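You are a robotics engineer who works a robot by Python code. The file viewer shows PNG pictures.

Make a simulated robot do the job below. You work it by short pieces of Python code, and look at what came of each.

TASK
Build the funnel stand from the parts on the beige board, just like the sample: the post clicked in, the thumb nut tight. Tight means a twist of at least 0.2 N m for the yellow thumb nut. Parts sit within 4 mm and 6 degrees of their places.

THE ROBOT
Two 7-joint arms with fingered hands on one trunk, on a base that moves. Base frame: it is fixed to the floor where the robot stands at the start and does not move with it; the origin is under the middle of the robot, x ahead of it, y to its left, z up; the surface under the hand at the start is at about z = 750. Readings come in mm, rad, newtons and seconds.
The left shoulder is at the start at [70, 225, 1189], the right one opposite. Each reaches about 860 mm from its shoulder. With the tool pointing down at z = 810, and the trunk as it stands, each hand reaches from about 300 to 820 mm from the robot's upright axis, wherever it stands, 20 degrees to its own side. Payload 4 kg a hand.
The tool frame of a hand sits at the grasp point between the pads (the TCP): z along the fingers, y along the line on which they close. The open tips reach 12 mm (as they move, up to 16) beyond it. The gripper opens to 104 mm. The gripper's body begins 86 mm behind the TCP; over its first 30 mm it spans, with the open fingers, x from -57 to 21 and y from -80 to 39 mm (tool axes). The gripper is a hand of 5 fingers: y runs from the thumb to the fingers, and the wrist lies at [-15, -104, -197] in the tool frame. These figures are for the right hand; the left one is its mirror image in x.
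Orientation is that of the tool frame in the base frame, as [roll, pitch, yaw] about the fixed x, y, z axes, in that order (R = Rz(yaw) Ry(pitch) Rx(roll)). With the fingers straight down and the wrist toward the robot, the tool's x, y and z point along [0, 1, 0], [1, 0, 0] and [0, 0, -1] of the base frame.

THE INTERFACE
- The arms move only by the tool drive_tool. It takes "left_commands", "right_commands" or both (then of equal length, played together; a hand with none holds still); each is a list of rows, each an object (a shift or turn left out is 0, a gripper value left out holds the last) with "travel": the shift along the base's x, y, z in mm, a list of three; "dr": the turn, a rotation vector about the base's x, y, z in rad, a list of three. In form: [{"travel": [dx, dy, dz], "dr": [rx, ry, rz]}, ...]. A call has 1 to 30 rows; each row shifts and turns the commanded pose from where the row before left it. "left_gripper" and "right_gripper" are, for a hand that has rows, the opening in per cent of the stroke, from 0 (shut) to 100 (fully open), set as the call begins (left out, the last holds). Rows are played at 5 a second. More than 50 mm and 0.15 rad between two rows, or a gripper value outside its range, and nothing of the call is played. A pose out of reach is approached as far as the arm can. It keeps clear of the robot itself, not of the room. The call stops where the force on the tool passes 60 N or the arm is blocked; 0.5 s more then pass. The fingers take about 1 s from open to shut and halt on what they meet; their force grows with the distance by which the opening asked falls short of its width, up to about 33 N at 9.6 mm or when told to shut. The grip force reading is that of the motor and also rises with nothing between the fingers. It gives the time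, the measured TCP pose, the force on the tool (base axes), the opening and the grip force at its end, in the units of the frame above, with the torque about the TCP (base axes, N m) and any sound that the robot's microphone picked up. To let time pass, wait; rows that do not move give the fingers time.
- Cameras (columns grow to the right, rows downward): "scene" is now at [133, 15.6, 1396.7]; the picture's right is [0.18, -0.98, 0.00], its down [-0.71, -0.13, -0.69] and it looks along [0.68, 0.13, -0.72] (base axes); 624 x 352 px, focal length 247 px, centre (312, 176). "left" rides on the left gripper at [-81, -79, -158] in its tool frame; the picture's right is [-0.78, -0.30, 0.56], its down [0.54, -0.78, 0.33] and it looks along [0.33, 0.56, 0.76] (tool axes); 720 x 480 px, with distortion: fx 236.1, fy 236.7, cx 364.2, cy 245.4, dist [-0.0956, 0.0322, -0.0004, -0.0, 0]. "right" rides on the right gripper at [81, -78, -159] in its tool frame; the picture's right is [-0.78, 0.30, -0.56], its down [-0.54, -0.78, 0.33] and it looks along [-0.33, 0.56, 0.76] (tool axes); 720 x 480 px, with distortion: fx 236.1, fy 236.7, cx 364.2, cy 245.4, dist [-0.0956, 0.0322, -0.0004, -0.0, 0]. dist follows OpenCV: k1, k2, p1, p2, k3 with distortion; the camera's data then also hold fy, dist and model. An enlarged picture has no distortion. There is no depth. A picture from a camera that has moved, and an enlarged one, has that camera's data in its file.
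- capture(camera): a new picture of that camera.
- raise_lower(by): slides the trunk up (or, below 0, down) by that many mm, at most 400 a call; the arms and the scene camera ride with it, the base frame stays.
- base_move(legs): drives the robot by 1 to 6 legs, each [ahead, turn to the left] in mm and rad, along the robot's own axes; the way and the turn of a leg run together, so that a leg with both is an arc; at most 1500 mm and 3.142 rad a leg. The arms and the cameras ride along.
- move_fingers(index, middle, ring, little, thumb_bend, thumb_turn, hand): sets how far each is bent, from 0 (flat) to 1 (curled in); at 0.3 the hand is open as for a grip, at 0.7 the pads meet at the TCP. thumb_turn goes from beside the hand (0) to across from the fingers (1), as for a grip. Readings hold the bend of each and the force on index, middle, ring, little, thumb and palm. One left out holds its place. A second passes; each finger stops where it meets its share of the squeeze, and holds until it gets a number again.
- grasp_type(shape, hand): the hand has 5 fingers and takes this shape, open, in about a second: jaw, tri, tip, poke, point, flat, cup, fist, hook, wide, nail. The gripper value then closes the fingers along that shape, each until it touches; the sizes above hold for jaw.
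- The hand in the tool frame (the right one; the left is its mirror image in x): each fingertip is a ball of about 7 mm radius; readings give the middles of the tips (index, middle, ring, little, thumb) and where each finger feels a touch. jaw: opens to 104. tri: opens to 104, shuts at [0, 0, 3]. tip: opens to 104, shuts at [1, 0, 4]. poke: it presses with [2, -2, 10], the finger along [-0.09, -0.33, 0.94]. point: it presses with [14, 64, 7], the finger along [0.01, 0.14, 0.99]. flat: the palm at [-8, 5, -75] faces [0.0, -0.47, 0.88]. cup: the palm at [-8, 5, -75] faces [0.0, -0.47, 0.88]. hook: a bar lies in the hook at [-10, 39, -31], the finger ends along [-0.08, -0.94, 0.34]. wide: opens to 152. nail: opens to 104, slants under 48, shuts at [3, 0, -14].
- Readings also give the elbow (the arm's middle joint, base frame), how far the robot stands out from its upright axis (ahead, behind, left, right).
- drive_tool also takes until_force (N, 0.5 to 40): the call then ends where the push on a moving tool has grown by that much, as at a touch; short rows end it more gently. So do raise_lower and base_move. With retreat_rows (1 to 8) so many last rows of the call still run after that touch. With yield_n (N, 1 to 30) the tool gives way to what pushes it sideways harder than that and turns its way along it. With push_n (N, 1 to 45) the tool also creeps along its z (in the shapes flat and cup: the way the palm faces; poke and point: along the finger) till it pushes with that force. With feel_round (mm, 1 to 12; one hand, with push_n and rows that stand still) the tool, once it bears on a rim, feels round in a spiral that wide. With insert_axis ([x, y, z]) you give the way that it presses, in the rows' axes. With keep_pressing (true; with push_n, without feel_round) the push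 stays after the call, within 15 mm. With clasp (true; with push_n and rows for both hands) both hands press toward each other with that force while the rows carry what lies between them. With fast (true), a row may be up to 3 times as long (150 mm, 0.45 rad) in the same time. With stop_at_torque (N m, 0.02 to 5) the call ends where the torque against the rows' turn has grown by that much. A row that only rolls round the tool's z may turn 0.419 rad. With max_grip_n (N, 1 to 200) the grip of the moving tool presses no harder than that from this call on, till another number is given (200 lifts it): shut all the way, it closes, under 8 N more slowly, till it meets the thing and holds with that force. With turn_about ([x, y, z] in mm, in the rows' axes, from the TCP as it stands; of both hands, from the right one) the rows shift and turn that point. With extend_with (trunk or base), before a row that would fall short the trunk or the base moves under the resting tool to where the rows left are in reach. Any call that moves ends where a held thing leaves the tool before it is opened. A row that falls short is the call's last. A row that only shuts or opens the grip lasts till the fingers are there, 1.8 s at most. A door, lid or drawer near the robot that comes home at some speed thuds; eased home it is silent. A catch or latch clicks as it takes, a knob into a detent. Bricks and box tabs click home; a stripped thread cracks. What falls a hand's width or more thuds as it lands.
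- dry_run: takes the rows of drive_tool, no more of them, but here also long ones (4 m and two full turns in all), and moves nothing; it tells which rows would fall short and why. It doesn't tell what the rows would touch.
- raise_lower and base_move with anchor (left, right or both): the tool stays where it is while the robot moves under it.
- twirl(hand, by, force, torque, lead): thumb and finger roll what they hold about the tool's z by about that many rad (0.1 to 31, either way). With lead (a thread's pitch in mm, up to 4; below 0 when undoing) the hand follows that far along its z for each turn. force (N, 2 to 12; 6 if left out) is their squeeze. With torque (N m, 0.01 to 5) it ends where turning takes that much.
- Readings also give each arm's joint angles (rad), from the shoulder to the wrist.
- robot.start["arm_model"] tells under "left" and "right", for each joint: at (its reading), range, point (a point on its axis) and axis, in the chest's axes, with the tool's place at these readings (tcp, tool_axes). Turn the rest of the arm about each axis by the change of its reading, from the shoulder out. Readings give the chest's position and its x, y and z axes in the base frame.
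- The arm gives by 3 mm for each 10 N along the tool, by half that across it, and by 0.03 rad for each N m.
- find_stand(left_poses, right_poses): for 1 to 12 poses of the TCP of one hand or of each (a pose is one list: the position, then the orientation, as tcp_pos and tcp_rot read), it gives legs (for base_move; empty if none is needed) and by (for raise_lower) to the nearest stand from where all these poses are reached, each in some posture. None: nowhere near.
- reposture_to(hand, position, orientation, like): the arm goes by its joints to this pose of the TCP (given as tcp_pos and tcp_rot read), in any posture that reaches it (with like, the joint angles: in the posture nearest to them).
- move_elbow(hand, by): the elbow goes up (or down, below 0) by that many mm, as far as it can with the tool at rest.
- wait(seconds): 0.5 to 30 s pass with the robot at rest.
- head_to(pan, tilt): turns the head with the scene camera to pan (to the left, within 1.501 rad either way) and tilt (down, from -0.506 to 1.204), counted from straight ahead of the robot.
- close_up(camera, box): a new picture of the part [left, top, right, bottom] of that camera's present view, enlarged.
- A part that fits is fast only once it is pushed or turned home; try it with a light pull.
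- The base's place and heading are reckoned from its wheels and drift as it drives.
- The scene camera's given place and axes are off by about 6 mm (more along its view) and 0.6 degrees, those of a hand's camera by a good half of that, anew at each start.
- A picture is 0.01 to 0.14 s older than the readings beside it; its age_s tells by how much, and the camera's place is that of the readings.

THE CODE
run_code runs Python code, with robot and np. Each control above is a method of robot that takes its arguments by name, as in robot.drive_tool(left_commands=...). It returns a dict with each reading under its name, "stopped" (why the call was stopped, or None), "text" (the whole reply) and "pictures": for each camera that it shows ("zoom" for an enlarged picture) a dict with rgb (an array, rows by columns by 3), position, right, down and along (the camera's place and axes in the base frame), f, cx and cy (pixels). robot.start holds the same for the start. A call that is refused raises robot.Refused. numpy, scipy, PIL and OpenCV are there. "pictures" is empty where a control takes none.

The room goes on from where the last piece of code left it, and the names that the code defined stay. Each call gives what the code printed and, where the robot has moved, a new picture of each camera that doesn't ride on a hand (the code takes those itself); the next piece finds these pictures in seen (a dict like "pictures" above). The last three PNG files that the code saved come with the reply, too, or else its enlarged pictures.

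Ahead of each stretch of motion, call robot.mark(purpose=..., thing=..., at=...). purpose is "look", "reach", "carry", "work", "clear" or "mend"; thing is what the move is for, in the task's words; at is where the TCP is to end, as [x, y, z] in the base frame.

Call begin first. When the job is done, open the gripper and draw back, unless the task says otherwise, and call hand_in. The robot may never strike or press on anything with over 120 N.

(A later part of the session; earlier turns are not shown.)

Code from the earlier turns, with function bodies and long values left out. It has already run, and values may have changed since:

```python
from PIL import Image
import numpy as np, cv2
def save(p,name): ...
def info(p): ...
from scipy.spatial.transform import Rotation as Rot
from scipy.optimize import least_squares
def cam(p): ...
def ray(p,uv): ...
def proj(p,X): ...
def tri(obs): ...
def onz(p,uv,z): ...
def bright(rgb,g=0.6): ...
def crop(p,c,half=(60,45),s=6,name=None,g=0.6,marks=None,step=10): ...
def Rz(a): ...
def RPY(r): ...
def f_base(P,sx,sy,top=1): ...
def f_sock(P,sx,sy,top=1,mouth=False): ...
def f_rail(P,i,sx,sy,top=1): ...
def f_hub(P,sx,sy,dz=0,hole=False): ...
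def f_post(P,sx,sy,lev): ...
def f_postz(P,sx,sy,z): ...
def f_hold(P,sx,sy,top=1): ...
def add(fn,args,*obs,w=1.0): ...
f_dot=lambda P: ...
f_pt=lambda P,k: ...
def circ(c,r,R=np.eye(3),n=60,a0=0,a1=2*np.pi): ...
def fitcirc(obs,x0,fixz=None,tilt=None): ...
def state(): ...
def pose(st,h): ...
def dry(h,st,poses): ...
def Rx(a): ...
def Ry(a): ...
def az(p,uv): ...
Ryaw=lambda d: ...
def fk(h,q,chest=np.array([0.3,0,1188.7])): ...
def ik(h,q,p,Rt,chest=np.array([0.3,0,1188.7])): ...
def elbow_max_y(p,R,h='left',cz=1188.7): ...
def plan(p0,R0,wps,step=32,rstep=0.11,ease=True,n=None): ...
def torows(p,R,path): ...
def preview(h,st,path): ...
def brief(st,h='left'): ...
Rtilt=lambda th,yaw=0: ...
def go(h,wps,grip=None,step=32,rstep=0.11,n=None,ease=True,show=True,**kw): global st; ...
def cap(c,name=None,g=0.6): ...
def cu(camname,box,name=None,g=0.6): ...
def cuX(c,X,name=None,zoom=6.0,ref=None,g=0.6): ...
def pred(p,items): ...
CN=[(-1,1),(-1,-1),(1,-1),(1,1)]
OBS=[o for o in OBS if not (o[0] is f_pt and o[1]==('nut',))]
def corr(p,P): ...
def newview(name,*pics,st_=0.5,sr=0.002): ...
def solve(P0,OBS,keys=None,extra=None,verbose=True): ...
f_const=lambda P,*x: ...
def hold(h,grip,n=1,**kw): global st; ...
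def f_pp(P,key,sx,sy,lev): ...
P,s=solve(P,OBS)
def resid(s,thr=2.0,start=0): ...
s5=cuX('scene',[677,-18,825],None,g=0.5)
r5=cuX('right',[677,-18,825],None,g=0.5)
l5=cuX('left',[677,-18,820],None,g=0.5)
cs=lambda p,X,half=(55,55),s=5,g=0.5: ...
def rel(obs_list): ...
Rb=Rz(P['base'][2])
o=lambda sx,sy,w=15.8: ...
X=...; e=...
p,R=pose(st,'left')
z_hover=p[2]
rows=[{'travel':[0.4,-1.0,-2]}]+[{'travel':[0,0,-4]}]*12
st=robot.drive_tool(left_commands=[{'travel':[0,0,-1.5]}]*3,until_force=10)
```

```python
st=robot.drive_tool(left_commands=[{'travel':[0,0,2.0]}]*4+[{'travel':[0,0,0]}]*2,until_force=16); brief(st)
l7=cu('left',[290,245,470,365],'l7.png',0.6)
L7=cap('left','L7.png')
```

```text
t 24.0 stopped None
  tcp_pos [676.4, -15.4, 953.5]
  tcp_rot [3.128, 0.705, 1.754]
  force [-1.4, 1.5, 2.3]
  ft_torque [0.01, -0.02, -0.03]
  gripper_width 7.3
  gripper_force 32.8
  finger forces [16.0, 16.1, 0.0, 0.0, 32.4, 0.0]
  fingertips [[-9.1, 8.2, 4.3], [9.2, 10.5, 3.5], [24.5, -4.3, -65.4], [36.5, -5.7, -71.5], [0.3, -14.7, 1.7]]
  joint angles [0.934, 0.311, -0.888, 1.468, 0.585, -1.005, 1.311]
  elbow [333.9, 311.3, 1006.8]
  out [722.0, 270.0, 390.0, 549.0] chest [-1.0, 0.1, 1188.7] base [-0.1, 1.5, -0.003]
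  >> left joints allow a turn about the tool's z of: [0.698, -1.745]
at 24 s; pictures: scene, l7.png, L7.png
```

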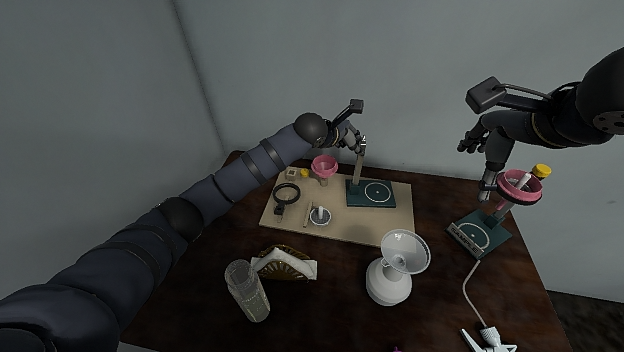

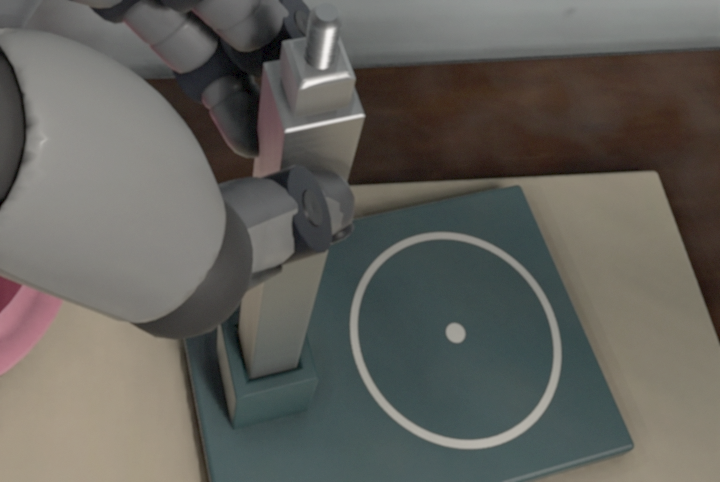

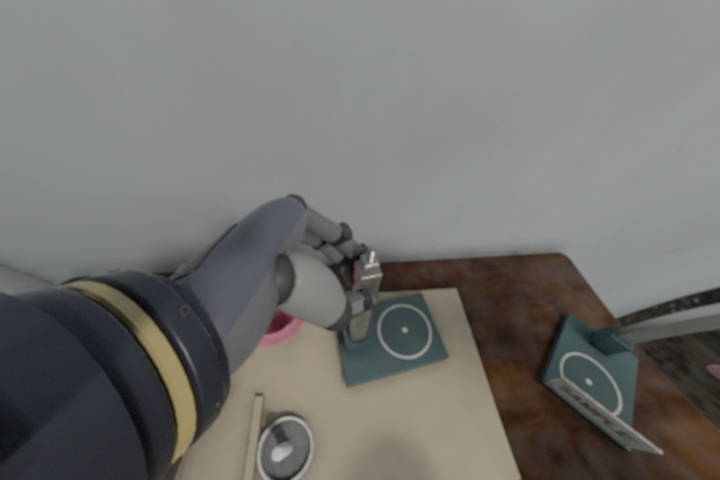

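```python
st=robot.drive_tool(left_commands=[{'travel':[0,0,2.0]}]*4+[{'travel':[0,0,0]}]*2,until_force=8); brief(st)
l8=cu('left',[290,245,470,365],'l8.png',0.6)
```

```text
t 25.8 stopped stopped in row 6 (left hand): the force on the tool changed by as much as was asked; the commanded pose now lies on the row's line, as far along as the tool got
  tcp_pos [677.3, -15.1, 954.2]
  tcp_rot [3.136, 0.7, 1.761]
  force [0.5, 2.2, -5.8]
  ft_torque [0.03, 0.01, 0.0]
  gripper_width 7.5
  gripper_force 33.6
  finger forces [16.0, 15.9, 0.1, 0.0, 31.4, 0.0]
  fingertips [[-7.2, 8.3, 3.7], [9.2, 10.5, 3.5], [24.5, -4.3, -65.4], [36.5, -5.7, -71.5], [1.9, -15.1, 2.0]]
  joint angles [0.939, 0.307, -0.887, 1.47, 0.588, -1.019, 1.311]
  elbow [333.3, 308.7, 1009.9]
  out [723.0, 270.0, 389.0, 549.0] chest [0.7, -0.2, 1188.4] base [-0.1, 1.5, -0.003]
  >> left joints allow a turn about the tool's z of: [0.698, -1.745]
  >> stopped in row 6 (left hand): the force on the tool changed by as much as was asked; the commanded pose now lies on the row's line, as far along as the tool got
at 26 s; pictures: scene, l8.png
```

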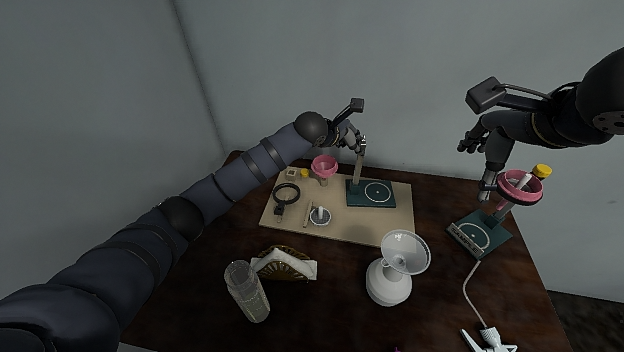

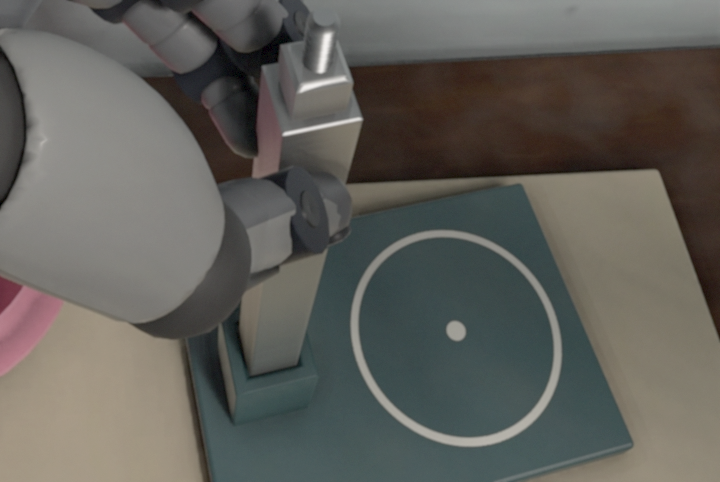

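```python
sb=cu('scene',[190,235,350,330],'sb.png',0.5)
sj=cu('scene',[330,222,480,312],'sj.png',0.5)
ss=cu('scene',[430,150,590,262],'ss.png',0.6)
```

```text
at 26 s; pictures: sb.png, sj.png, ss.png
```

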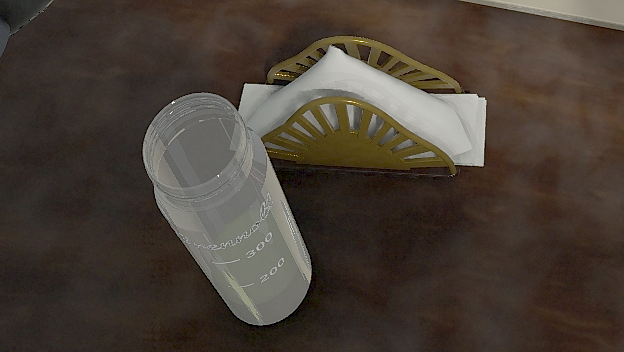

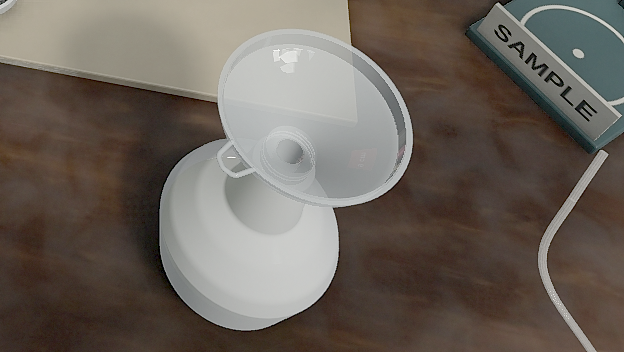

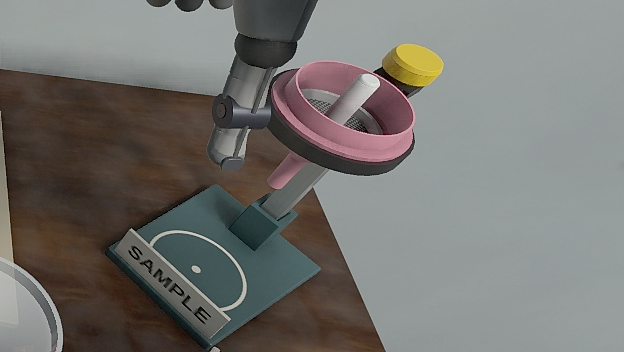

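```python
q=corr(sb,P); b=onz(q,(268,285),752); print('bottle foot',b, onz(q,(262,325),752))
for z in (920,940,960,980): print(z,onz(q,(195,146),z))
q=corr(ss,P); d=onz(q,(196,269),763); print('sample dot',d)
for z in (1000,1010,1020,1030): print(z,'rim c',onz(q,(354,99),z),'sieve',onz(q,(370,80),z+10),'nut',onz(q,(419,59),z-15))
print('sample socket',onz(q,(275,207),805))
BOT=np.array([290.,180,955]); JUG=np.array([388.,-116,953])
def clear(pts):
    out=[]
    for (c,r) in ((BOT,36),(JUG,58)):
        best=1e9
        for a,b,r0,r1 in ((pts[1],pts[3],70,78),(pts[3],pts[5],70,48)):
            for t in np.linspace(0,1,15):
                x=a+(b-a)*t; dl=max(np.linalg.norm(x[:2]-c[:2])-r,0); dz=max(x[2]-c[2],0)
                best=min(best,np.hypot(dl,dz)-(r0+(r1-r0)*t))
        out.append(round(best))
    return out
def preview(h,st,path,q=None):
    q=st[h+'_joint angles'] if q is None else q; ch=np.array(st['chest position'])
    for p,R in path:
        q=ik(h,q,p,R,ch); pc,Rc,pts,_=fk(h,q,ch)
        print(np.round(p),'elb',np.round(pts[3]),'wr',np.round(pts[5]),'q',np.round(q,2),'clr',clear(pts),'err',round(np.linalg.norm(pc-p),1))
    return q
Rring=RPY(P['ring'][3:]); Rgr=Rring@Ryaw(90)
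Gr=P['ring'][:3]+Rring@np.array([0,0,-5.6])-3.3*Rgr[:,2]
print(Gr)
p,R=pose(st,'left')
wps=[(p-55*R[:,2],R),([620,110,985],Rtilt(22,40)),(Gr-130*Rgr[:,2],Rz(-0.15)@Rgr),(Gr-55*Rgr[:,2],Rgr),(Gr,Rgr)]
q=preview('left',st,plan(p,R,wps))
```

```text
bottle foot [278.32 176.08 752.  ] [256.08 172.17 752.  ]
920 [297.16 194.26 920.  ]
940 [290.45 186.82 940.  ]
960 [283.73 179.38 960.  ]
980 [277.02 171.95 980.  ]
sample dot [ 581.67 -367.51  763.  ]
1000 rim c [ 576.   -364.15 1000.  ] sieve [ 586.23 -372.19 1010.  ] nut [ 645.71 -441.84  985.  ]
1010 rim c [ 564.98 -354.61 1010.  ] sieve [ 574.66 -362.2  1020.  ] nut [ 633.4  -430.77  995.  ]
1020 rim c [ 553.96 -345.08 1020.  ] sieve [ 563.1  -352.22 1030.  ] nut [ 621.1  -419.71 1005.  ]
1030 rim c [ 542.94 -335.55 1030.  ] sieve [ 551.53 -342.24 1040.  ] nut [ 608.79 -408.65 1015.  ]
sample socket [ 633.04 -428.44  805.  ]
[551.42 199.74 783.84]
[676.  -8. 965.] elb [ 336.  317. 1014.] wr [ 547.  108. 1106.] q [ 0.95  0.33 -0.88  1.49  0.61 -1.04  1.3 ] clr [43, 215] err 0.0
[674.   7. 987.] elb [ 337.  329. 1023.] wr [ 544.  122. 1128.] q [ 0.97  0.37 -0.85  1.54  0.66 -1.08  1.29] clr [57, 235] err 0.0
[669.  25. 996.] elb [ 333.  344. 1026.] wr [ 539.  140. 1137.] q [ 0.97  0.41 -0.83  1.58  0.69 -1.1   1.28] clr [68, 252] err 0.0
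[662.  42. 995.] elb [ 327.  355. 1025.] wr [ 528.  148. 1141.] q [ 0.96  0.45 -0.83  1.64  0.66 -1.16  1.33] clr [75, 256] err 0.0
[652.  59. 994.] elb [ 325.  361. 1027.] wr [ 514.  145. 1147.] q [ 0.96  0.47 -0.84  1.7   0.59 -1.26  1.42] clr [80, 254] err 0.0
[642.  75. 992.] elb [ 326.  361. 1029.] wr [ 500.  136. 1153.] q [ 0.97  0.47 -0.86  1.76  0.51 -1.41  1.52] clr [82, 248] err 0.0
[632.  90. 989.] elb [ 330.  358. 1032.] wr [ 490.  124. 1158.] q [ 0.99  0.46 -0.89  1.79  0.45 -1.56  1.6 ] clr [82, 240] err 0.0
[623. 105. 986.] elb [ 334.  354. 1035.] wr [ 484.  113. 1162.] q [ 1.    0.45 -0.91  1.8   0.41 -1.7   1.66] clr [80, 234] err 0.0
[616. 118. 983.] elb [ 337.  350. 1038.] wr [ 484.  107. 1163.] q [ 1.02  0.44 -0.93  1.8   0.39 -1.8   1.7 ] clr [80, 232] err 0.0
[609. 133. 979.] elb [ 340.  347. 1040.] wr [ 488.  103. 1165.] q [ 1.03  0.43 -0.93  1.77  0.39 -1.9   1.73] clr [79, 232] err 0.0
[602. 147. 973.] elb [ 343.  342. 1043.] wr [ 497.  101. 1165.] q [ 1.04  0.41 -0.94  1.74  0.39 -1.99  1.75] clr [78, 233] err 0.0
[596. 162. 966.] elb [ 353.  354. 1075.] wr [ 509.  100. 1163.] q [ 1.16  0.46 -1.09  1.68  0.56 -2.01  1.89] clr [106, 235] err 2.7
[590. 175. 958.] elb [ 361.  361. 1110.] wr [ 523.  101. 1158.] q [ 1.29  0.48 -1.27  1.62  0.75 -2.01  2.02] clr [131, 237] err 1.0
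[584. 187. 948.] elb [ 366.  361. 1130.] wr [ 538.  102. 1150.] q [ 1.36  0.48 -1.39  1.55  0.88 -2.01  2.11] clr [143, 237] err 0.3
[579. 196. 937.] elb [ 370.  356. 1141.] wr [ 551.  104. 1139.] q [ 1.41  0.47 -1.48  1.49  0.98 -2.01  2.17] clr [149, 237] err 0.1
[574. 202. 924.] elb [ 373.  351. 1145.] wr [ 561.  104. 1125.] q [ 1.43  0.45 -1.54  1.43  1.05 -2.01  2.22] clr [149, 233] err 0.1
[569. 203. 909.] elb [ 375.  345. 1142.] wr [ 567.  103. 1109.] q [ 1.42  0.43 -1.58  1.39  1.09 -2.01  2.28] clr [145, 226] err 0.0
[564. 202. 882.] elb [ 375.  338. 1126.] wr [ 571.  102. 1082.] q [ 1.37  0.41 -1.58  1.34  1.09 -1.99  2.35] clr [133, 213] err 0.0
[560. 201. 847.] elb [ 372.  332. 1108.] wr [ 572.  102. 1047.] q [ 1.31  0.39 -1.59  1.29  1.08 -1.95  2.4 ] clr [118, 198] err 0.0
[556. 201. 817.] elb [ 370.  328. 1093.] wr [ 568.  101. 1017.] q [ 1.26  0.38 -1.61  1.26  1.05 -1.9   2.42] clr [106, 185] err 0.0
[553. 200. 794.] elb [ 367.  324. 1082.] wr [565. 101. 995.] q [ 1.23  0.37 -1.63  1.23  1.04 -1.87  2.43] clr [94, 178] err 0.0
[551. 200. 784.] elb [ 366.  322. 1077.] wr [563. 101. 984.] q [ 1.21  0.36 -1.63  1.22  1.03 -1.85  2.43] clr [88, 175] err 0.0
at 26 s; pictures: none, as the robot has not moved
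```

```python
hovr=Gr-50*Rgr[:,2]
wps=[(p-50*R[:,2],R),([625,105,978],Rtilt(24,30)),([578,180,905],Ry(0.08)@Rtilt(8,66)),(hovr,Rgr)]
pl=plan(p,R,wps,step=34,rstep=0.125); print(len(pl))
q=preview('left',st,pl)
q=preview('left',st,plan(hovr,Rgr,[(Gr,Rgr)]),q)
print(dry('left',st,wps+[(Gr,Rgr)])['text'])
```

```text
17
[677.  -8. 966.] elb [ 336.  317. 1015.] wr [ 547.  107. 1107.] q [ 0.95  0.33 -0.88  1.49  0.61 -1.04  1.3 ] clr [43, 215] err 0.0
[673.   7. 988.] elb [ 337.  329. 1023.] wr [ 544.  122. 1128.] q [ 0.97  0.37 -0.85  1.54  0.66 -1.08  1.29] clr [57, 236] err 0.0
[667.  29. 992.] elb [ 330.  346. 1024.] wr [ 536.  141. 1135.] q [ 0.96  0.42 -0.84  1.59  0.68 -1.11  1.29] clr [69, 251] err 0.0
[654.  55. 989.] elb [ 325.  360. 1026.] wr [ 519.  147. 1142.] q [ 0.96  0.47 -0.84  1.68  0.62 -1.22  1.37] clr [80, 254] err 0.0
[639.  81. 984.] elb [ 323.  368. 1030.] wr [ 501.  142. 1149.] q [ 0.97  0.49 -0.87  1.76  0.54 -1.39  1.47] clr [87, 249] err 0.0
[627. 102. 979.] elb [ 324.  370. 1033.] wr [ 489.  135. 1152.] q [ 0.98  0.5  -0.9   1.8   0.48 -1.54  1.54] clr [90, 243] err 0.0
[617. 119. 972.] elb [ 324.  369. 1033.] wr [ 483.  130. 1151.] q [ 0.98  0.5  -0.92  1.82  0.44 -1.66  1.6 ] clr [90, 237] err 0.0
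[608. 134. 963.] elb [ 325.  366. 1033.] wr [ 482.  124. 1147.] q [ 0.98  0.49 -0.93  1.82  0.42 -1.76  1.66] clr [87, 230] err 0.0
[600. 147. 951.] elb [ 327.  362. 1031.] wr [ 485.  118. 1140.] q [ 0.98  0.48 -0.95  1.8   0.4  -1.86  1.71] clr [83, 222] err 0.0
[593. 159. 937.] elb [ 328.  355. 1028.] wr [ 491.  112. 1131.] q [ 0.97  0.46 -0.96  1.76  0.38 -1.94  1.76] clr [77, 214] err 0.0
[586. 170. 923.] elb [ 331.  351. 1028.] wr [ 499.  107. 1120.] q [ 0.98  0.44 -0.99  1.71  0.39 -2.01  1.83] clr [74, 205] err 0.8
[579. 178. 908.] elb [ 341.  357. 1052.] wr [ 510.  103. 1107.] q [ 1.08  0.47 -1.14  1.65  0.54 -2.01  2.  ] clr [92, 198] err 3.3
[573. 185. 893.] elb [ 350.  358. 1073.] wr [ 522.  100. 1093.] q [ 1.16  0.47 -1.29  1.58  0.69 -2.01  2.15] clr [105, 193] err 1.3
[568. 192. 875.] elb [ 356.  352. 1082.] wr [ 536.   99. 1076.] q [ 1.2   0.45 -1.37  1.5   0.79 -2.01  2.24] clr [108, 189] err 0.4
[563. 197. 856.] elb [ 360.  343. 1082.] wr [ 552.   99. 1057.] q [ 1.21  0.42 -1.42  1.4   0.87 -2.01  2.31] clr [104, 189] err 0.2
[560. 200. 841.] elb [ 363.  334. 1079.] wr [ 564.  101. 1041.] q [ 1.2   0.4  -1.44  1.32  0.91 -2.01  2.35] clr [98, 191] err 0.1
[558. 201. 833.] elb [ 363.  329. 1076.] wr [ 570.  102. 1033.] q [ 1.2   0.38 -1.45  1.28  0.93 -2.01  2.36] clr [94, 192] err 0.0
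[557. 201. 825.] elb [ 362.  328. 1073.] wr [ 569.  102. 1026.] q [ 1.18  0.38 -1.45  1.27  0.92 -1.99  2.36] clr [91, 189] err 0.0
[555. 200. 809.] elb [ 360.  326. 1065.] wr [ 567.  101. 1009.] q [ 1.16  0.37 -1.46  1.25  0.91 -1.96  2.37] clr [84, 182] err 0.0
[553. 200. 792.] elb [ 358.  323. 1058.] wr [565. 101. 992.] q [ 1.14  0.36 -1.47  1.23  0.9  -1.93  2.37] clr [77, 177] err 0.0
[551. 200. 784.] elb [ 357.  322. 1054.] wr [563. 101. 984.] q [ 1.13  0.36 -1.48  1.22  0.89 -1.92  2.37] clr [73, 175] err 0.0
every row is in reach
left fingertips at the last pose, as now bent (base frame): [[558.0, 208.0, 779.0], [541.0, 209.0, 782.0], [535.0, 197.0, 852.0], [524.0, 195.0, 860.0], [549.0, 184.0, 783.0]]
at 26 s; pictures: scene
```

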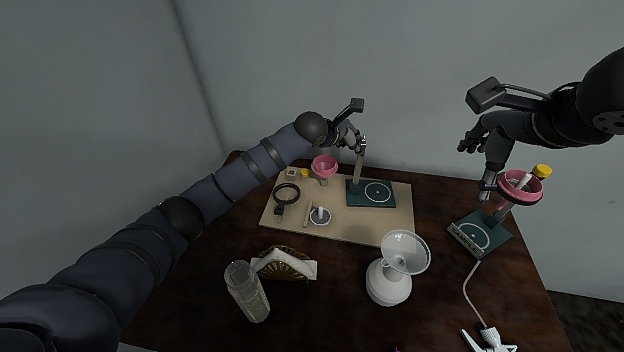

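```python
def go(h,wps,grip=None,step=32,rstep=0.11,n=None,ease=True,show=True,pre=0,post=0,**kw):
    global st
    p,R=pose(st,h); rows=[{'travel':[0,0,0]}]*pre+torows(p,R,plan(p,R,wps,step,rstep,ease,n))+[{'travel':[0,0,0]}]*post
    a={h+'_commands':rows}
    if grip is not None: a[h+'_gripper']=grip
    st=robot.drive_tool(**a,**kw)
    if show: brief(st,h)
    return st
p,R=pose(st,'left'); back=p-50*R[:,2]
robot.mark(purpose='clear',thing='post',at=back.tolist())
go('left',[(back,R)],grip=48,pre=1,n=2,show=False); print(st['stopped'],st['left_tcp_pos'],st['left_force'])
robot.mark(purpose='reach',thing='ring',at=Gr.tolist())
go('left',wps[1:],step=34,rstep=0.125)
L9=cap('left','L9.png',0.55)
```

```text
None [671.2, 16.5, 992.9] [-0.3, 0.6, -0.1]
t 31.2 stopped None
  tcp_pos [556.3, 199.8, 833.4]
  tcp_rot [-3.114, -0.133, 3.134]
  force [-0.6, -0.3, -1.2]
  ft_torque [0.03, -0.03, -0.01]
  gripper_width 50.2
  gripper_force 0.1
  finger forces [0.0, 0.0, 0.0, 0.0, 0.0, 0.0]
  fingertips [[-8.8, 32.5, 4.0], [8.6, 31.4, 4.3], [24.5, -6.8, -54.6], [35.4, -8.2, -62.2], [0.5, -32.8, 3.0]]
  joint angles [1.208, 0.386, -1.468, 1.286, 0.948, -2.0, 2.377]
  elbow [364.2, 331.1, 1079.6]
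  out [624.0, 270.0, 402.0, 549.0] chest [0.8, -0.4, 1187.2] base [-0.1, 1.5, -0.003]
  >> left joints allow a turn about the tool's z of: [4.363, -1.047]
at 32 s; pictures: scene, L9.png
```

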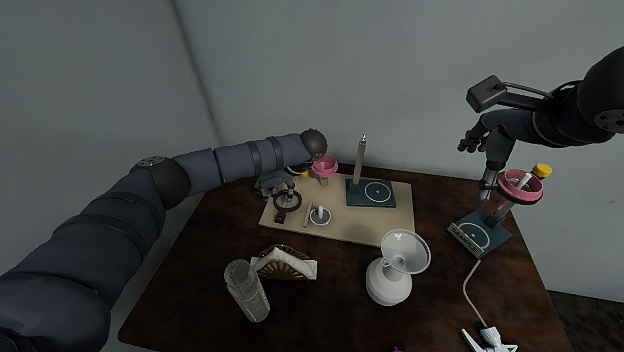

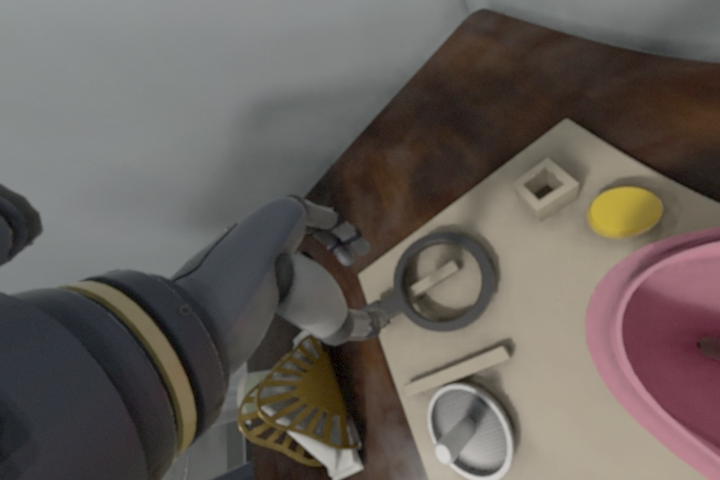

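```python
l9=cu('left',[320,215,530,355],'l9.png',0.5)
l9n=cu('left',[495,110,690,250],'l9n.png',0.6)
s9=cu('scene',[240,172,344,231],'s9.png',0.5)
l9r=cu('left',[380,325,560,480])
newview('vL9',L9,l9,l9n,l9r,st_=1.0); newview('vS9',s9,st_=1.0)
pred(l9,[(f_hub,c) for c in CN]+[(f_rail,(0,)+c) for c in CN])
pred(l9n,[(f_hold,c) for c in CN]+[(f_hold,c+(0,)) for c in CN])
pred(s9,[(f_hub,c) for c in CN]+[(f_rail,(1,)+c) for c in CN])
p,R=pose(st,'left'); FT=p+np.array(st['left_fingertips'])@R.T; print(proj(corr(l9,P),FT), proj(corr(s9,P),FT))
print(proj(corr(l9,P),[506,252.5,760]),proj(corr(l9n,P),[763.5,248.8,760]))
```

```text
f_hub (-1, 1) [191.6 243.4]
f_hub (-1, -1) [219.6 318.8]
f_hub (1, -1) [291.8 279.6]
f_hub (1, 1) [258.4 203.9]
f_rail (0, -1, 1) [199.4 314.2]
f_rail (0, -1, -1) [208.6 339.4]
f_rail (0, 1, -1) [477.1 182.4]
f_rail (0, 1, 1) [460.2 155.5]
f_hold (-1, 1) [107.8 259.4]
f_hold (-1, -1) [200.3 349.5]
f_hold (1, -1) [359.7 254.2]
f_hold (1, 1) [244.6 166.1]
f_hold (-1, 1, 0) [123.6 304.3]
f_hold (-1, -1, 0) [207.5 388.5]
f_hold (1, -1, 0) [348.9 307.3]
f_hold (1, 1, 0) [247. 224.]
f_hub (-1, 1) [203.1 234.6]
f_hub (-1, -1) [251.9 241.7]
f_hub (1, -1) [266.2 205.8]
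f_hub (1, 1) [218.6 199. ]
f_rail (1, -1, 1) [378.2 319.6]
f_rail (1, -1, -1) [395.6 322.7]
f_rail (1, 1, -1) [436.4 166.5]
f_rail (1, 1, 1) [420.3 163.9]
[[ 146.04  120.88]
 [ 100.34  156.52]
 [ -82.76  268.01]
 [-147.94  292.89]
 [ 195.22  361.86]] [[171.08 140.11]
 [161.53 164.93]
 [214.93 106.16]
 [208.72 109.95]
 [293.1  169.1 ]]
[[137.51 202.92]] [[309.71  27.07]]
at 32 s; pictures: l9.png, l9n.png, s9.png
```

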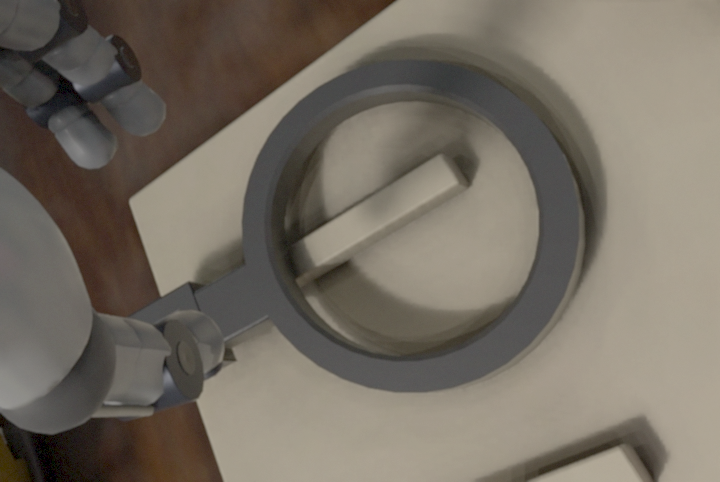

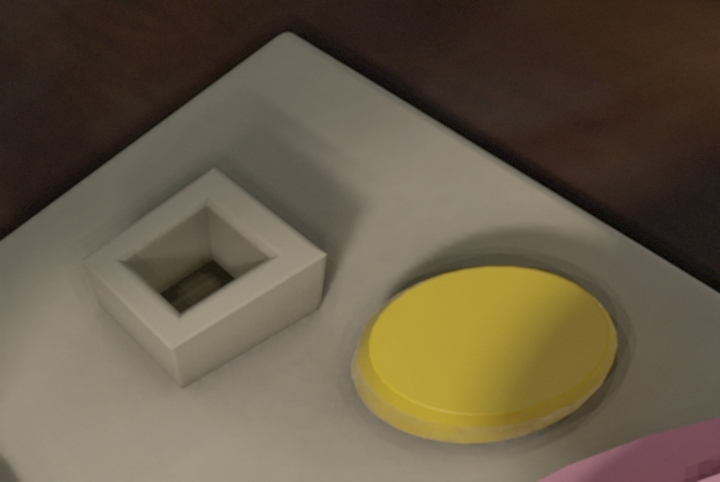

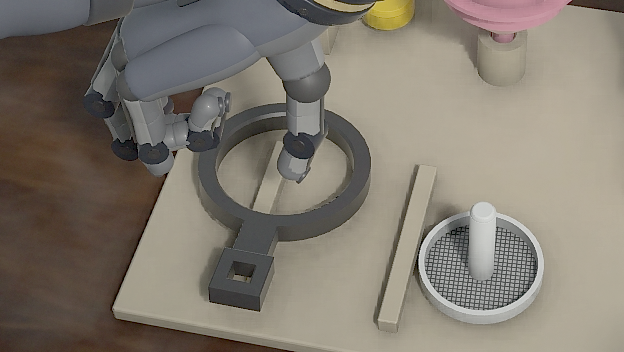

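```python
R9=cap('right','R9.png',0.6)
r9=cu('right',[0,115,150,215],'r9.png',0.5)
newview('vR9',R9,r9,st_=1.0)
a=crop(s9,(245,275),(55,50),6,g=0.45); Image.fromarray(a).save('c1.png')
print(st['text'])
```

```text
t: 31.2
left_tcp_pos: [556.3, 199.8, 833.4]
left_tcp_rot: [-3.114, -0.133, 3.134]
left_force: [-0.6, -0.3, -1.2]
left_ft_torque: [0.03, -0.03, -0.01]
left_gripper_width: 50.2
left_gripper_force: 0.1
left_shape: tri
left_bend: [0.51, 0.51, 0.95, 0.96, 0.5, 1.0]
left_finger forces: [0.0, 0.0, 0.0, 0.0, 0.0, 0.0]
left_fingertips: [[-8.8, 32.5, 4.0], [8.6, 31.4, 4.3], [24.5, -6.8, -54.6], [35.4, -8.2, -62.2], [0.5, -32.8, 3.0]]
left_joint angles: [1.208, 0.386, -1.468, 1.286, 0.948, -2.0, 2.377]
left_elbow: [364.2, 331.1, 1079.6]
right_tcp_pos: [471.2, -194.0, 1106.4]
right_tcp_rot: [-3.14, 0.001, 1.569]
right_force: [0.2, 0.0, -1.0]
right_ft_torque: [0.05, 0.0, -0.04]
right_gripper_width: 103.7
right_gripper_force: 0.1
right_shape: jaw
right_bend: [0.3, 0.3, 0.3, 0.3, 0.3, 0.97]
right_finger forces: [0.0, 0.0, 0.0, 0.0, 0.0, 0.1]
right_fingertips: [[5.4, 57.7, 2.4], [-11.0, 58.8, 3.5], [-27.7, 58.6, 0.0], [-42.6, 56.8, -19.3], [-0.6, -59.3, 2.0]]
right_joint angles: [1.407, 0.901, -0.944, 2.227, 1.159, -1.805, 1.122]
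right_elbow: [285.0, -476.5, 1165.2]
left joints allow a turn about the tool's z of: [4.363, -1.047]
trunk travel left (down, up): [-684.0, 256.0]
robot x, y, heading: [-0.1, 1.5, -0.003]
stands out: [624.0, 270.0, 402.0, 549.0]
chest position: [0.8, -0.4, 1187.2]
chest axes: [[1.0, 0.0, -0.0004], [0.0, 1.0, 0.0002], [0.0004, -0.0002, 1.0]]
head pan, tilt: [0.187, 0.81]
at 32 s; pictures: R9.png, r9.png, c1.png
```

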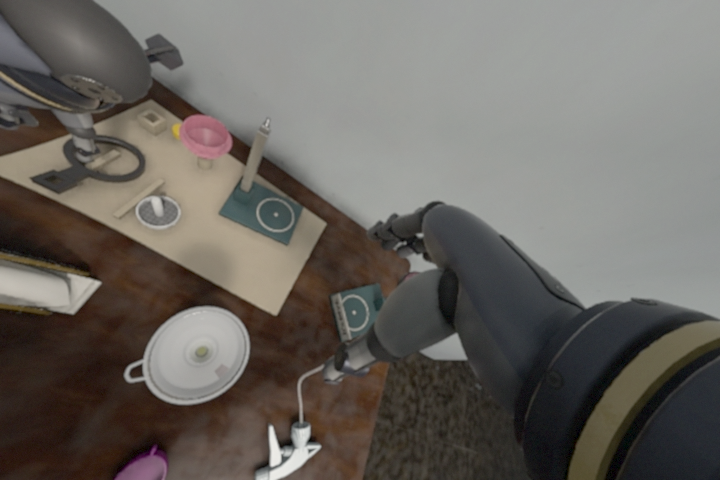

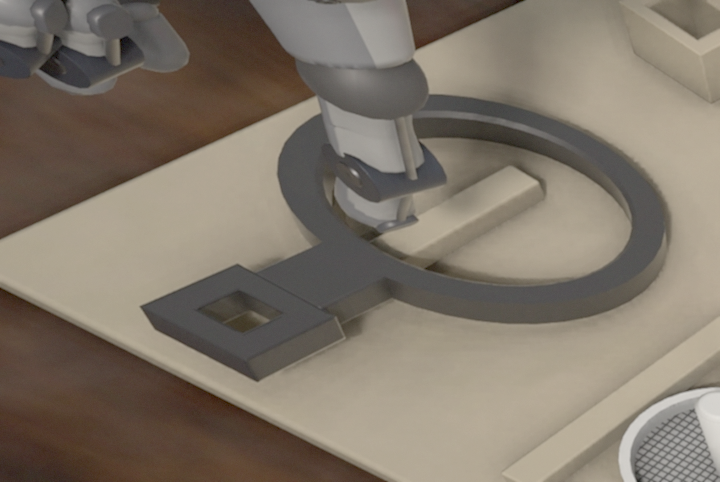

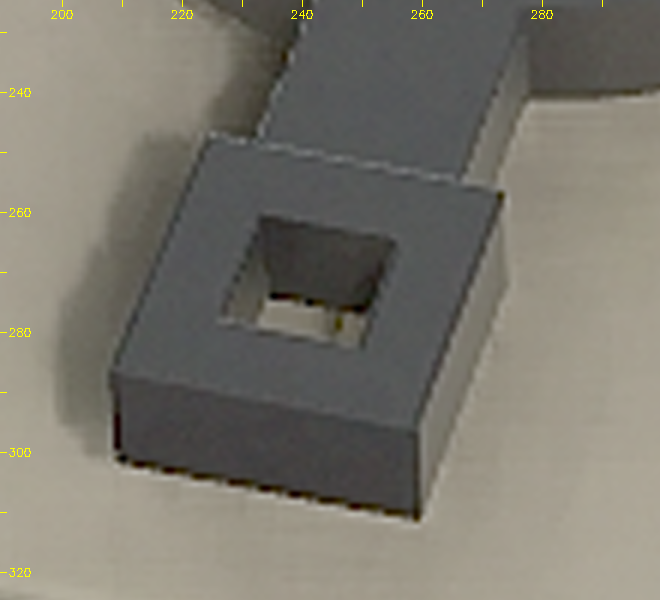

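```python
P['g9']=np.array([520,190,787,0,0.14,0.])
def f_hb(P,key,sx,sy,dz=0,hole=False):
    r=P[key];h=P['hub'];w=h[2] if hole else h[0]
    return r[:3]+RPY(r[3:])@np.array([sx*w/2,sy*w/2,-dz*h[1]])
n0=len(OBS)
for c,a,b in zip(CN,[(208,286),(259.5,295.5),(273.5,256.5),(224,246.5)],[(141,307),(246,359),(335,317),(238,264)]): add(f_hb,('g9',)+c,(s9,a),(r9,b))
add(f_hb,('g9',-1,1,1),(s9,(209,301.5)));add(f_hb,('g9',-1,-1,1),(s9,(259.5,311.5)),(r9,(256,381)));add(f_hb,('g9',1,-1,1),(r9,(344,338)))
for c,a in zip(CN,[(226,278),(249.5,283),(256,265),(233,260.5)]): add(f_hb,('g9',)+c+(0,True),(s9,a))
add(f_hb,('g9',1,1),(l9,(191,282)))
f_b0=lambda P:np.array([P['bcorner'][0],P['bcorner'][1],P['zb'][0]]); f_b1=lambda P:np.array([P['bcorner'][2],P['bcorner'][3],P['zb'][0]])
add(f_b0,(),(s9,(113,308)),(l9,(128,199)),w=.5); add(f_b1,(),(l9n,(288,29)),w=.3)
for c,a in zip(CN,[(378,319),(396,321),(436,167),(419,165)]): add(f_rail,(1,)+c,(s9,a),w=.6)
add(f_pt,('sv',),(s9,(483,210)))
add(f_rail,(0,1,1),(l9,(443,153)),(r9,(514,166)),w=.5);add(f_rail,(0,1,-1),(l9,(463,181)),(r9,(539,181)),w=.5);add(f_rail,(1,-1,1),(r9,(502,472)),w=.5)
for c,a in zip(CN,[(86,262),(173,347),(326,255),(214,167)]): add(f_hold,c,(l9n,a),w=.4)
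add(f_hold,(-1,-1,0),(l9n,(183,387)),(r9,(712,103)),w=.4);add(f_hold,(-1,1),(r9,(619,2)),w=.4)
p,R=pose(st,'left'); FT=p+np.array(st['left_fingertips'])@R.T
add(f_const,tuple(FT[0]),(l9,(141,112)),w=.4);add(f_const,tuple(FT[1]),(l9,(94,146)),w=.4)
P,s=solve(P,OBS); resid(s,1.5,n0)
```

```text
scene_t [0.518, -2.313, -3.359] +- [1.628, 1.796, 1.721]
scene_r [0.0006, 0.0059, 0.0011] +- [0.002, 0.002, 0.002]
left_t [2.778, 4.537, -6.869] +- [0.708, 0.705, 0.854]
left_r [0.0008, -0.0033, 0.0028] +- [0.002, 0.002, 0.002]
right_t [1.975, 0.531, 4.309] +- [1.014, 1.185, 1.213]
right_r [-0.0073, 0.0005, 0.0004] +- [0.002, 0.002, 0.002]
zb [760.786] +- [1.118]
base [682.672, -70.33, 0.147, 107.571, 153.557, 11.348] +- [0.726, 0.805, 0.002, 0.445, 0.505, 0.505]
sock [675.631, -18.461, 27.638, 41.825, 18.845] +- [0.612, 0.662, 0.13, 0.285, 0.144]
dot [687.04, -95.878] +- [0.742, 0.857]
rail [567.834, 193.227, -0.015, 99.559, 8.896, 8.357, -80.137] +- [0.5, 0.519, 0.002, 0.321, 0.196, 0.443, 0.298]
ring [549.867, 199.551, 786.743, -0.03, 0.141, -0.007] +- [0.511, 0.502, 0.996, 0.011, 0.012, 0.005]
hub [25.6, 11.287, 11.404] +- [0.116, 0.248, 0.14]
post [708.494, 201.105, 0.002, 0.002, -0.007, 15.858, 964.933, 10.617, 10.919, 13.983] +- [0.498, 0.4, 0.01, 0.009, 0.01, 0.116, 0.74, 0.202, 0.214, 0.364]
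hold [707.979, 200.758, -0.014, 29.669, 27.031] +- [0.565, 0.506, 0.006, 0.164, 0.325]
bcorner [503.794, 252.536, 762.452, 248.853] +- [0.794, 0.807, 0.876, 0.772]
sv [558.977, 73.496, 815.429] +- [0.585, 0.534, 1.025]
vL0_t [-1.037, 0.508, -0.324] +- [0.694, 0.71, 0.69]
vL0_r [-0.0003, -0.0001, -0.0006] +- [0.001, 0.001, 0.001]
vL1_t [-0.154, -0.681, -0.169] +- [0.638, 0.712, 0.596]
vL1_r [-0.0008, -0.0004, 0.0009] +- [0.001, 0.001, 0.001]
vL2_t [0.534, -0.516, 0.634] +- [0.626, 0.593, 0.632]
vL2_r [-0.0002, -0.0003, 0.0006] +- [0.001, 0.001, 0.001]
vL4_t [0.445, 0.792, 0.127] +- [0.726, 0.711, 0.784]
vL4_r [0.0012, 0.0009, 0.0001] +- [0.002, 0.001, 0.002]
vS4_t [-0.047, -0.228, 0.078] +- [0.816, 0.827, 0.902]
vS4_r [0.0002, -0.0002, 0.0001] +- [0.001, 0.001, 0.002]
vR4_t [0.002, -0.012, 0.376] +- [0.669, 0.73, 0.746]
vR4_r [0.0003, 0.0001, -0.0002] +- [0.001, 0.001, 0.002]
p4 [674.693, -19.011, 1040.051, 0.007, 0.006, 0.094] +- [0.978, 0.685, 1.097, 0.002, 0.004, 0.013]
plen [199.142] +- [1.045]
vL9_t [0.737, 0.754, -0.697] +- [0.668, 0.688, 0.822]
vL9_r [0.0003, -0.0007, -0.0005] +- [0.002, 0.002, 0.002]
vS9_t [0.065, 0.033, 0.133] +- [0.833, 0.836, 0.947]
vS9_r [-0.0, -0.0004, 0.0001] +- [0.001, 0.001, 0.002]
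vR9_t [-0.026, 0.117, 0.028] +- [0.86, 0.768, 0.822]
vR9_r [-0.0004, 0.0, 0.0002] +- [0.002, 0.001, 0.001]
g9 [520.386, 187.364, 786.959, 0.026, 0.136, -0.009] +- [0.612, 0.565, 0.97, 0.014, 0.015, 0.008]
rms 0.6598065759110507
<lambda> (np.float64(547.3287548131756), np.float64(231.1384323400289), np.float64(829.4213798538552)) left [ 94. 146.] [0.66 1.36]
at 32 s; pictures: none, as the robot has not moved
```

```python
q=corr(sb,P)
for uv in [(457,176),(270,160)]: print('near plate base',onz(q,uv,753))
print('napkin corners',[onz(q,uv,765) for uv in [(244,85),(487,96),(484,166)]])
for z in (820,840,860): print(z,'far plate top',onz(q,(345,37),z),'near plate top',onz(q,(335,97),z))
Rring=RPY([0.015,0.138,-0.009]); Rgr=Rring@Ryaw(90)
Gr=P['g9'][:3]+Rring@np.array([0,0,-5.7])-3.3*Rgr[:,2]; print(Gr)
p,R=pose(st,'left')
wps=[(Gr-28*Rgr[:,2]+[2,1,0],Rgr),(Gr,Rgr)]
q=preview('left',st,plan(p,R,wps,step=18))
print(dry('left',st,wps)['text'])
```

```text
near plate base [365.65  69.89 753.  ]
near plate base [351.73 200.68 753.  ]
napkin corners [array([395.7, 234. , 765. ]), array([420.78,  58.79, 765.  ]), array([371.39,  52.07, 765.  ])]
820 far plate top [419.2  158.81 820.  ] near plate top [376.41 153.22 820.  ]
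840 far plate top [409.36 153.87 840.  ] near plate top [368.05 148.46 840.  ]
860 far plate top [399.52 148.92 860.  ] near plate top [359.68 143.71 860.  ]
[520.06 187.4  784.58]
[550. 197. 832.] elb [ 364.  331. 1078.] wr [ 561.   96. 1031.] q [ 1.21  0.39 -1.48  1.32  0.96 -2.01  2.41] clr [97, 181] err 0.0
[539. 192. 826.] elb [ 365.  331. 1079.] wr [ 550.   88. 1023.] q [ 1.22  0.39 -1.53  1.35  0.99 -2.01  2.46] clr [95, 166] err 0.1
[528. 188. 816.] elb [ 363.  329. 1075.] wr [ 539.   81. 1012.] q [ 1.2   0.38 -1.56  1.37  1.   -2.01  2.5 ] clr [87, 151] err 0.0
[523. 188. 803.] elb [ 361.  329. 1069.] wr [534.  80. 999.] q [ 1.18  0.38 -1.57  1.37  0.99 -1.99  2.51] clr [79, 144] err 0.0
[520. 187. 791.] elb [ 359.  327. 1063.] wr [531.  80. 987.] q [ 1.16  0.38 -1.58  1.36  0.97 -1.97  2.52] clr [72, 140] err 0.0
[520. 187. 785.] elb [ 358.  326. 1060.] wr [531.  80. 980.] q [ 1.16  0.37 -1.58  1.35  0.97 -1.96  2.52] clr [69, 139] err 0.0
every row is in reach
left fingertips at the last pose, as now bent (base frame): [[530.0, 220.0, 780.0], [512.0, 220.0, 783.0], [504.0, 181.0, 843.0], [494.0, 180.0, 851.0], [520.0, 155.0, 781.0]]
at 32 s; pictures: scene
```

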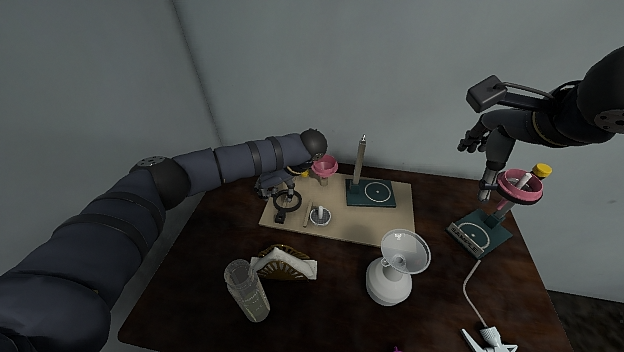

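```python
robot.mark(purpose='reach',thing='ring',at=Gr.tolist())
go('left',wps,step=18)
s10=cu('scene',[240,182,344,241],'s10.png',0.5); r10=cu('right',[0,130,130,217],'r10.png',0.5); l10=cu('left',[300,225,480,345],'l10.png',0.5)
```

```text
t 33.3 stopped None
  tcp_pos [521.5, 189.1, 785.2]
  tcp_rot [3.129, -0.141, 3.134]
  force [-0.1, 0.3, 0.3]
  ft_torque [0.02, -0.01, 0.0]
  gripper_width 50.2
  gripper_force 0.1
  finger forces [0.1, 0.0, 0.0, 0.0, 0.0, 0.1]
  fingertips [[-8.8, 32.5, 4.0], [8.6, 31.4, 4.3], [24.5, -6.8, -54.6], [35.4, -8.2, -62.2], [0.5, -32.8, 3.0]]
  joint angles [1.264, 0.358, -1.752, 1.335, 1.117, -1.864, 2.566]
  elbow [369.0, 322.1, 1088.5]
  out [587.0, 270.0, 396.0, 549.0] chest [0.5, -0.1, 1187.6] base [-0.1, 1.5, -0.003]
  >> left joints allow a turn about the tool's z of: [2.094, -0.698]
at 33 s; pictures: scene, s10.png, r10.png, l10.png
```

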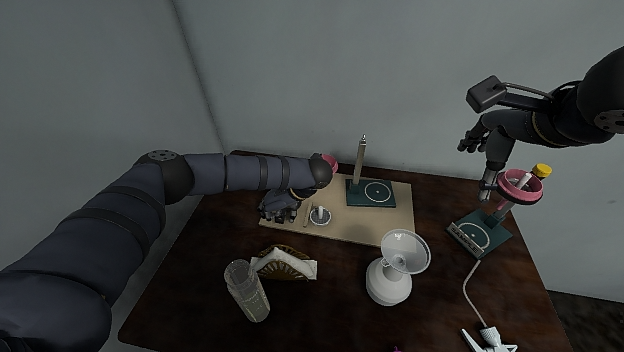

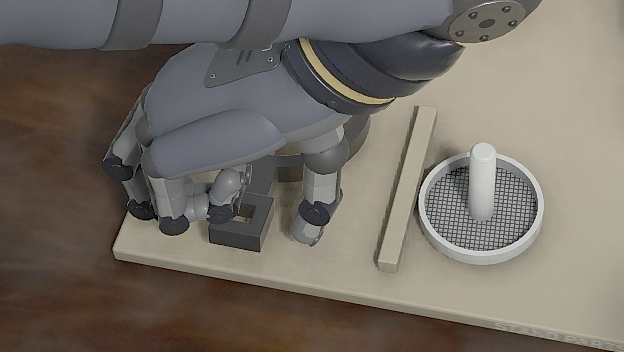

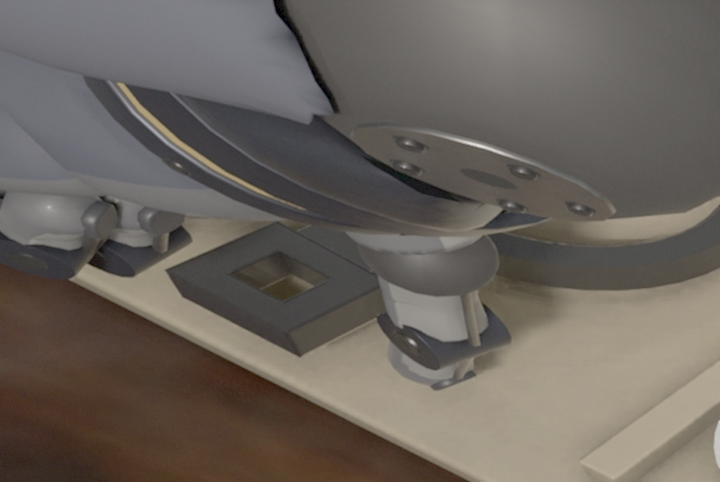

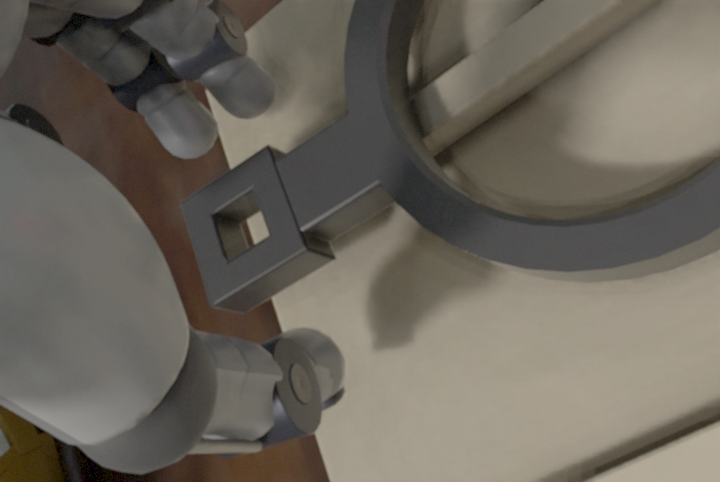

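```python
newview('vL10',l10,st_=1.0); newview('vS10',s10,st_=1.0); newview('vR10',r10,st_=1.0)
n0=len(OBS)
for c,a in zip(CN,[(180,204),(212,307),(302,247),(269,146)]): add(f_hb,('g9',)+c,(l10,a),w=.7)
add(f_hb,('g9',-1,-1,1),(l10,(245,313)),(r10,(299,356)),w=.7);add(f_hb,('g9',1,-1,1),(l10,(335,257)),w=.7)
for c,a in zip(CN,[(212,213),(227,263),(269,236),(254,186)]): add(f_hb,('g9',)+c+(0,True),(l10,a),w=.5)
add(f_hb,('g9',-1,1),(r10,(166,270)),(s10,(208,226)));add(f_hb,('g9',-1,-1),(r10,(288,332)),(s10,(260,236)));add(f_hb,('g9',1,1),(r10,(277,221)))
add(f_rail,(1,-1,1),(r10,(581,463)),(s10,(378,259)),w=.6);add(f_rail,(1,-1,-1),(r10,(613,479)),(s10,(396,261)),w=.6);add(f_pt,('sv',),(s10,(483,150)));add(f_b0,(),(s10,(113,249)),w=.5)
p,R=pose(st,'left'); FT=p+np.array(st['left_fingertips'])@R.T; print(proj(corr(l10,P),FT),proj(corr(r10,P),FT[4]),proj(corr(s10,P),FT[4]))
add(f_const,tuple(FT[0]),(l10,(245,89)),w=.4);add(f_const,tuple(FT[1]),(l10,(187,129)),w=.4)
P,s=solve(P,OBS,verbose=False); resid(s,1.5,n0)
print(P['g9'],P['hub'],P['vL10_t'],P['left_t'])
c=f_hb(P,'g9',0,0,0.5); print('hub centre in tool',R.T@(c-p),'rot',Rot.from_matrix(R.T@RPY(P['g9'][3:])@Ryaw(90)).as_rotvec())
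```

```text
[[ 241.15   85.76]
 [ 187.69  127.57]
 [ -29.08  249.96]
 [-105.26  278.09]
 [ 295.35  363.89]] [[424.82 354.82]] [[303.61 227.93]]
rms 0.6678058516551478
f_hb ('g9', 1, -1) left [302. 247.] [2.48 1.05]
[520.98 187.76 786.69   0.04   0.13  -0.01] [25.59 11.4  11.48] [-0.36 -0.06 -0.01] [ 2.71  4.45 -6.64]
hub centre in tool [ 0.63 -1.19  4.28] rot [-0.02 -0.01 -0.  ]
at 33 s; pictures: none, as the robot has not moved
```

```python
hold('left',0)
print(st.get('left_touch'))
l11=cu('left',[300,205,540,365],'l11.png',0.5); r11=cu('right',[0,130,130,217],'r11.png',0.5)
```

```text
t 35.0 stopped None
  tcp_pos [519.4, 189.0, 784.4]
  tcp_rot [3.129, -0.141, 3.134]
  force [-0.1, 0.3, 0.6]
  ft_torque [0.04, 0.0, -0.02]
  gripper_width 23.1
  gripper_force 33.3
  finger forces [3.0, 3.1, 0.0, 0.0, 6.2, 0.0]
  fingertips [[-9.1, 14.9, 3.0], [8.3, 15.0, 3.8], [24.5, -6.8, -54.6], [35.4, -8.2, -62.2], [-0.1, -21.1, 2.8]]
  joint angles [1.264, 0.358, -1.752, 1.335, 1.117, -1.864, 2.566]
  elbow [369.0, 322.1, 1088.5]
  out [587.0, 270.0, 395.0, 549.0] chest [0.5, -0.2, 1187.6] base [-0.1, 1.5, -0.003]
  >> left joints allow a turn about the tool's z of: [2.094, -0.698]
[[-8.9, 9.3, 2.3], [8.5, 9.2, 3.9], None, None, [0.0, -16.7, 3.8]]
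at 35 s; pictures: scene, l11.png, r11.png
```

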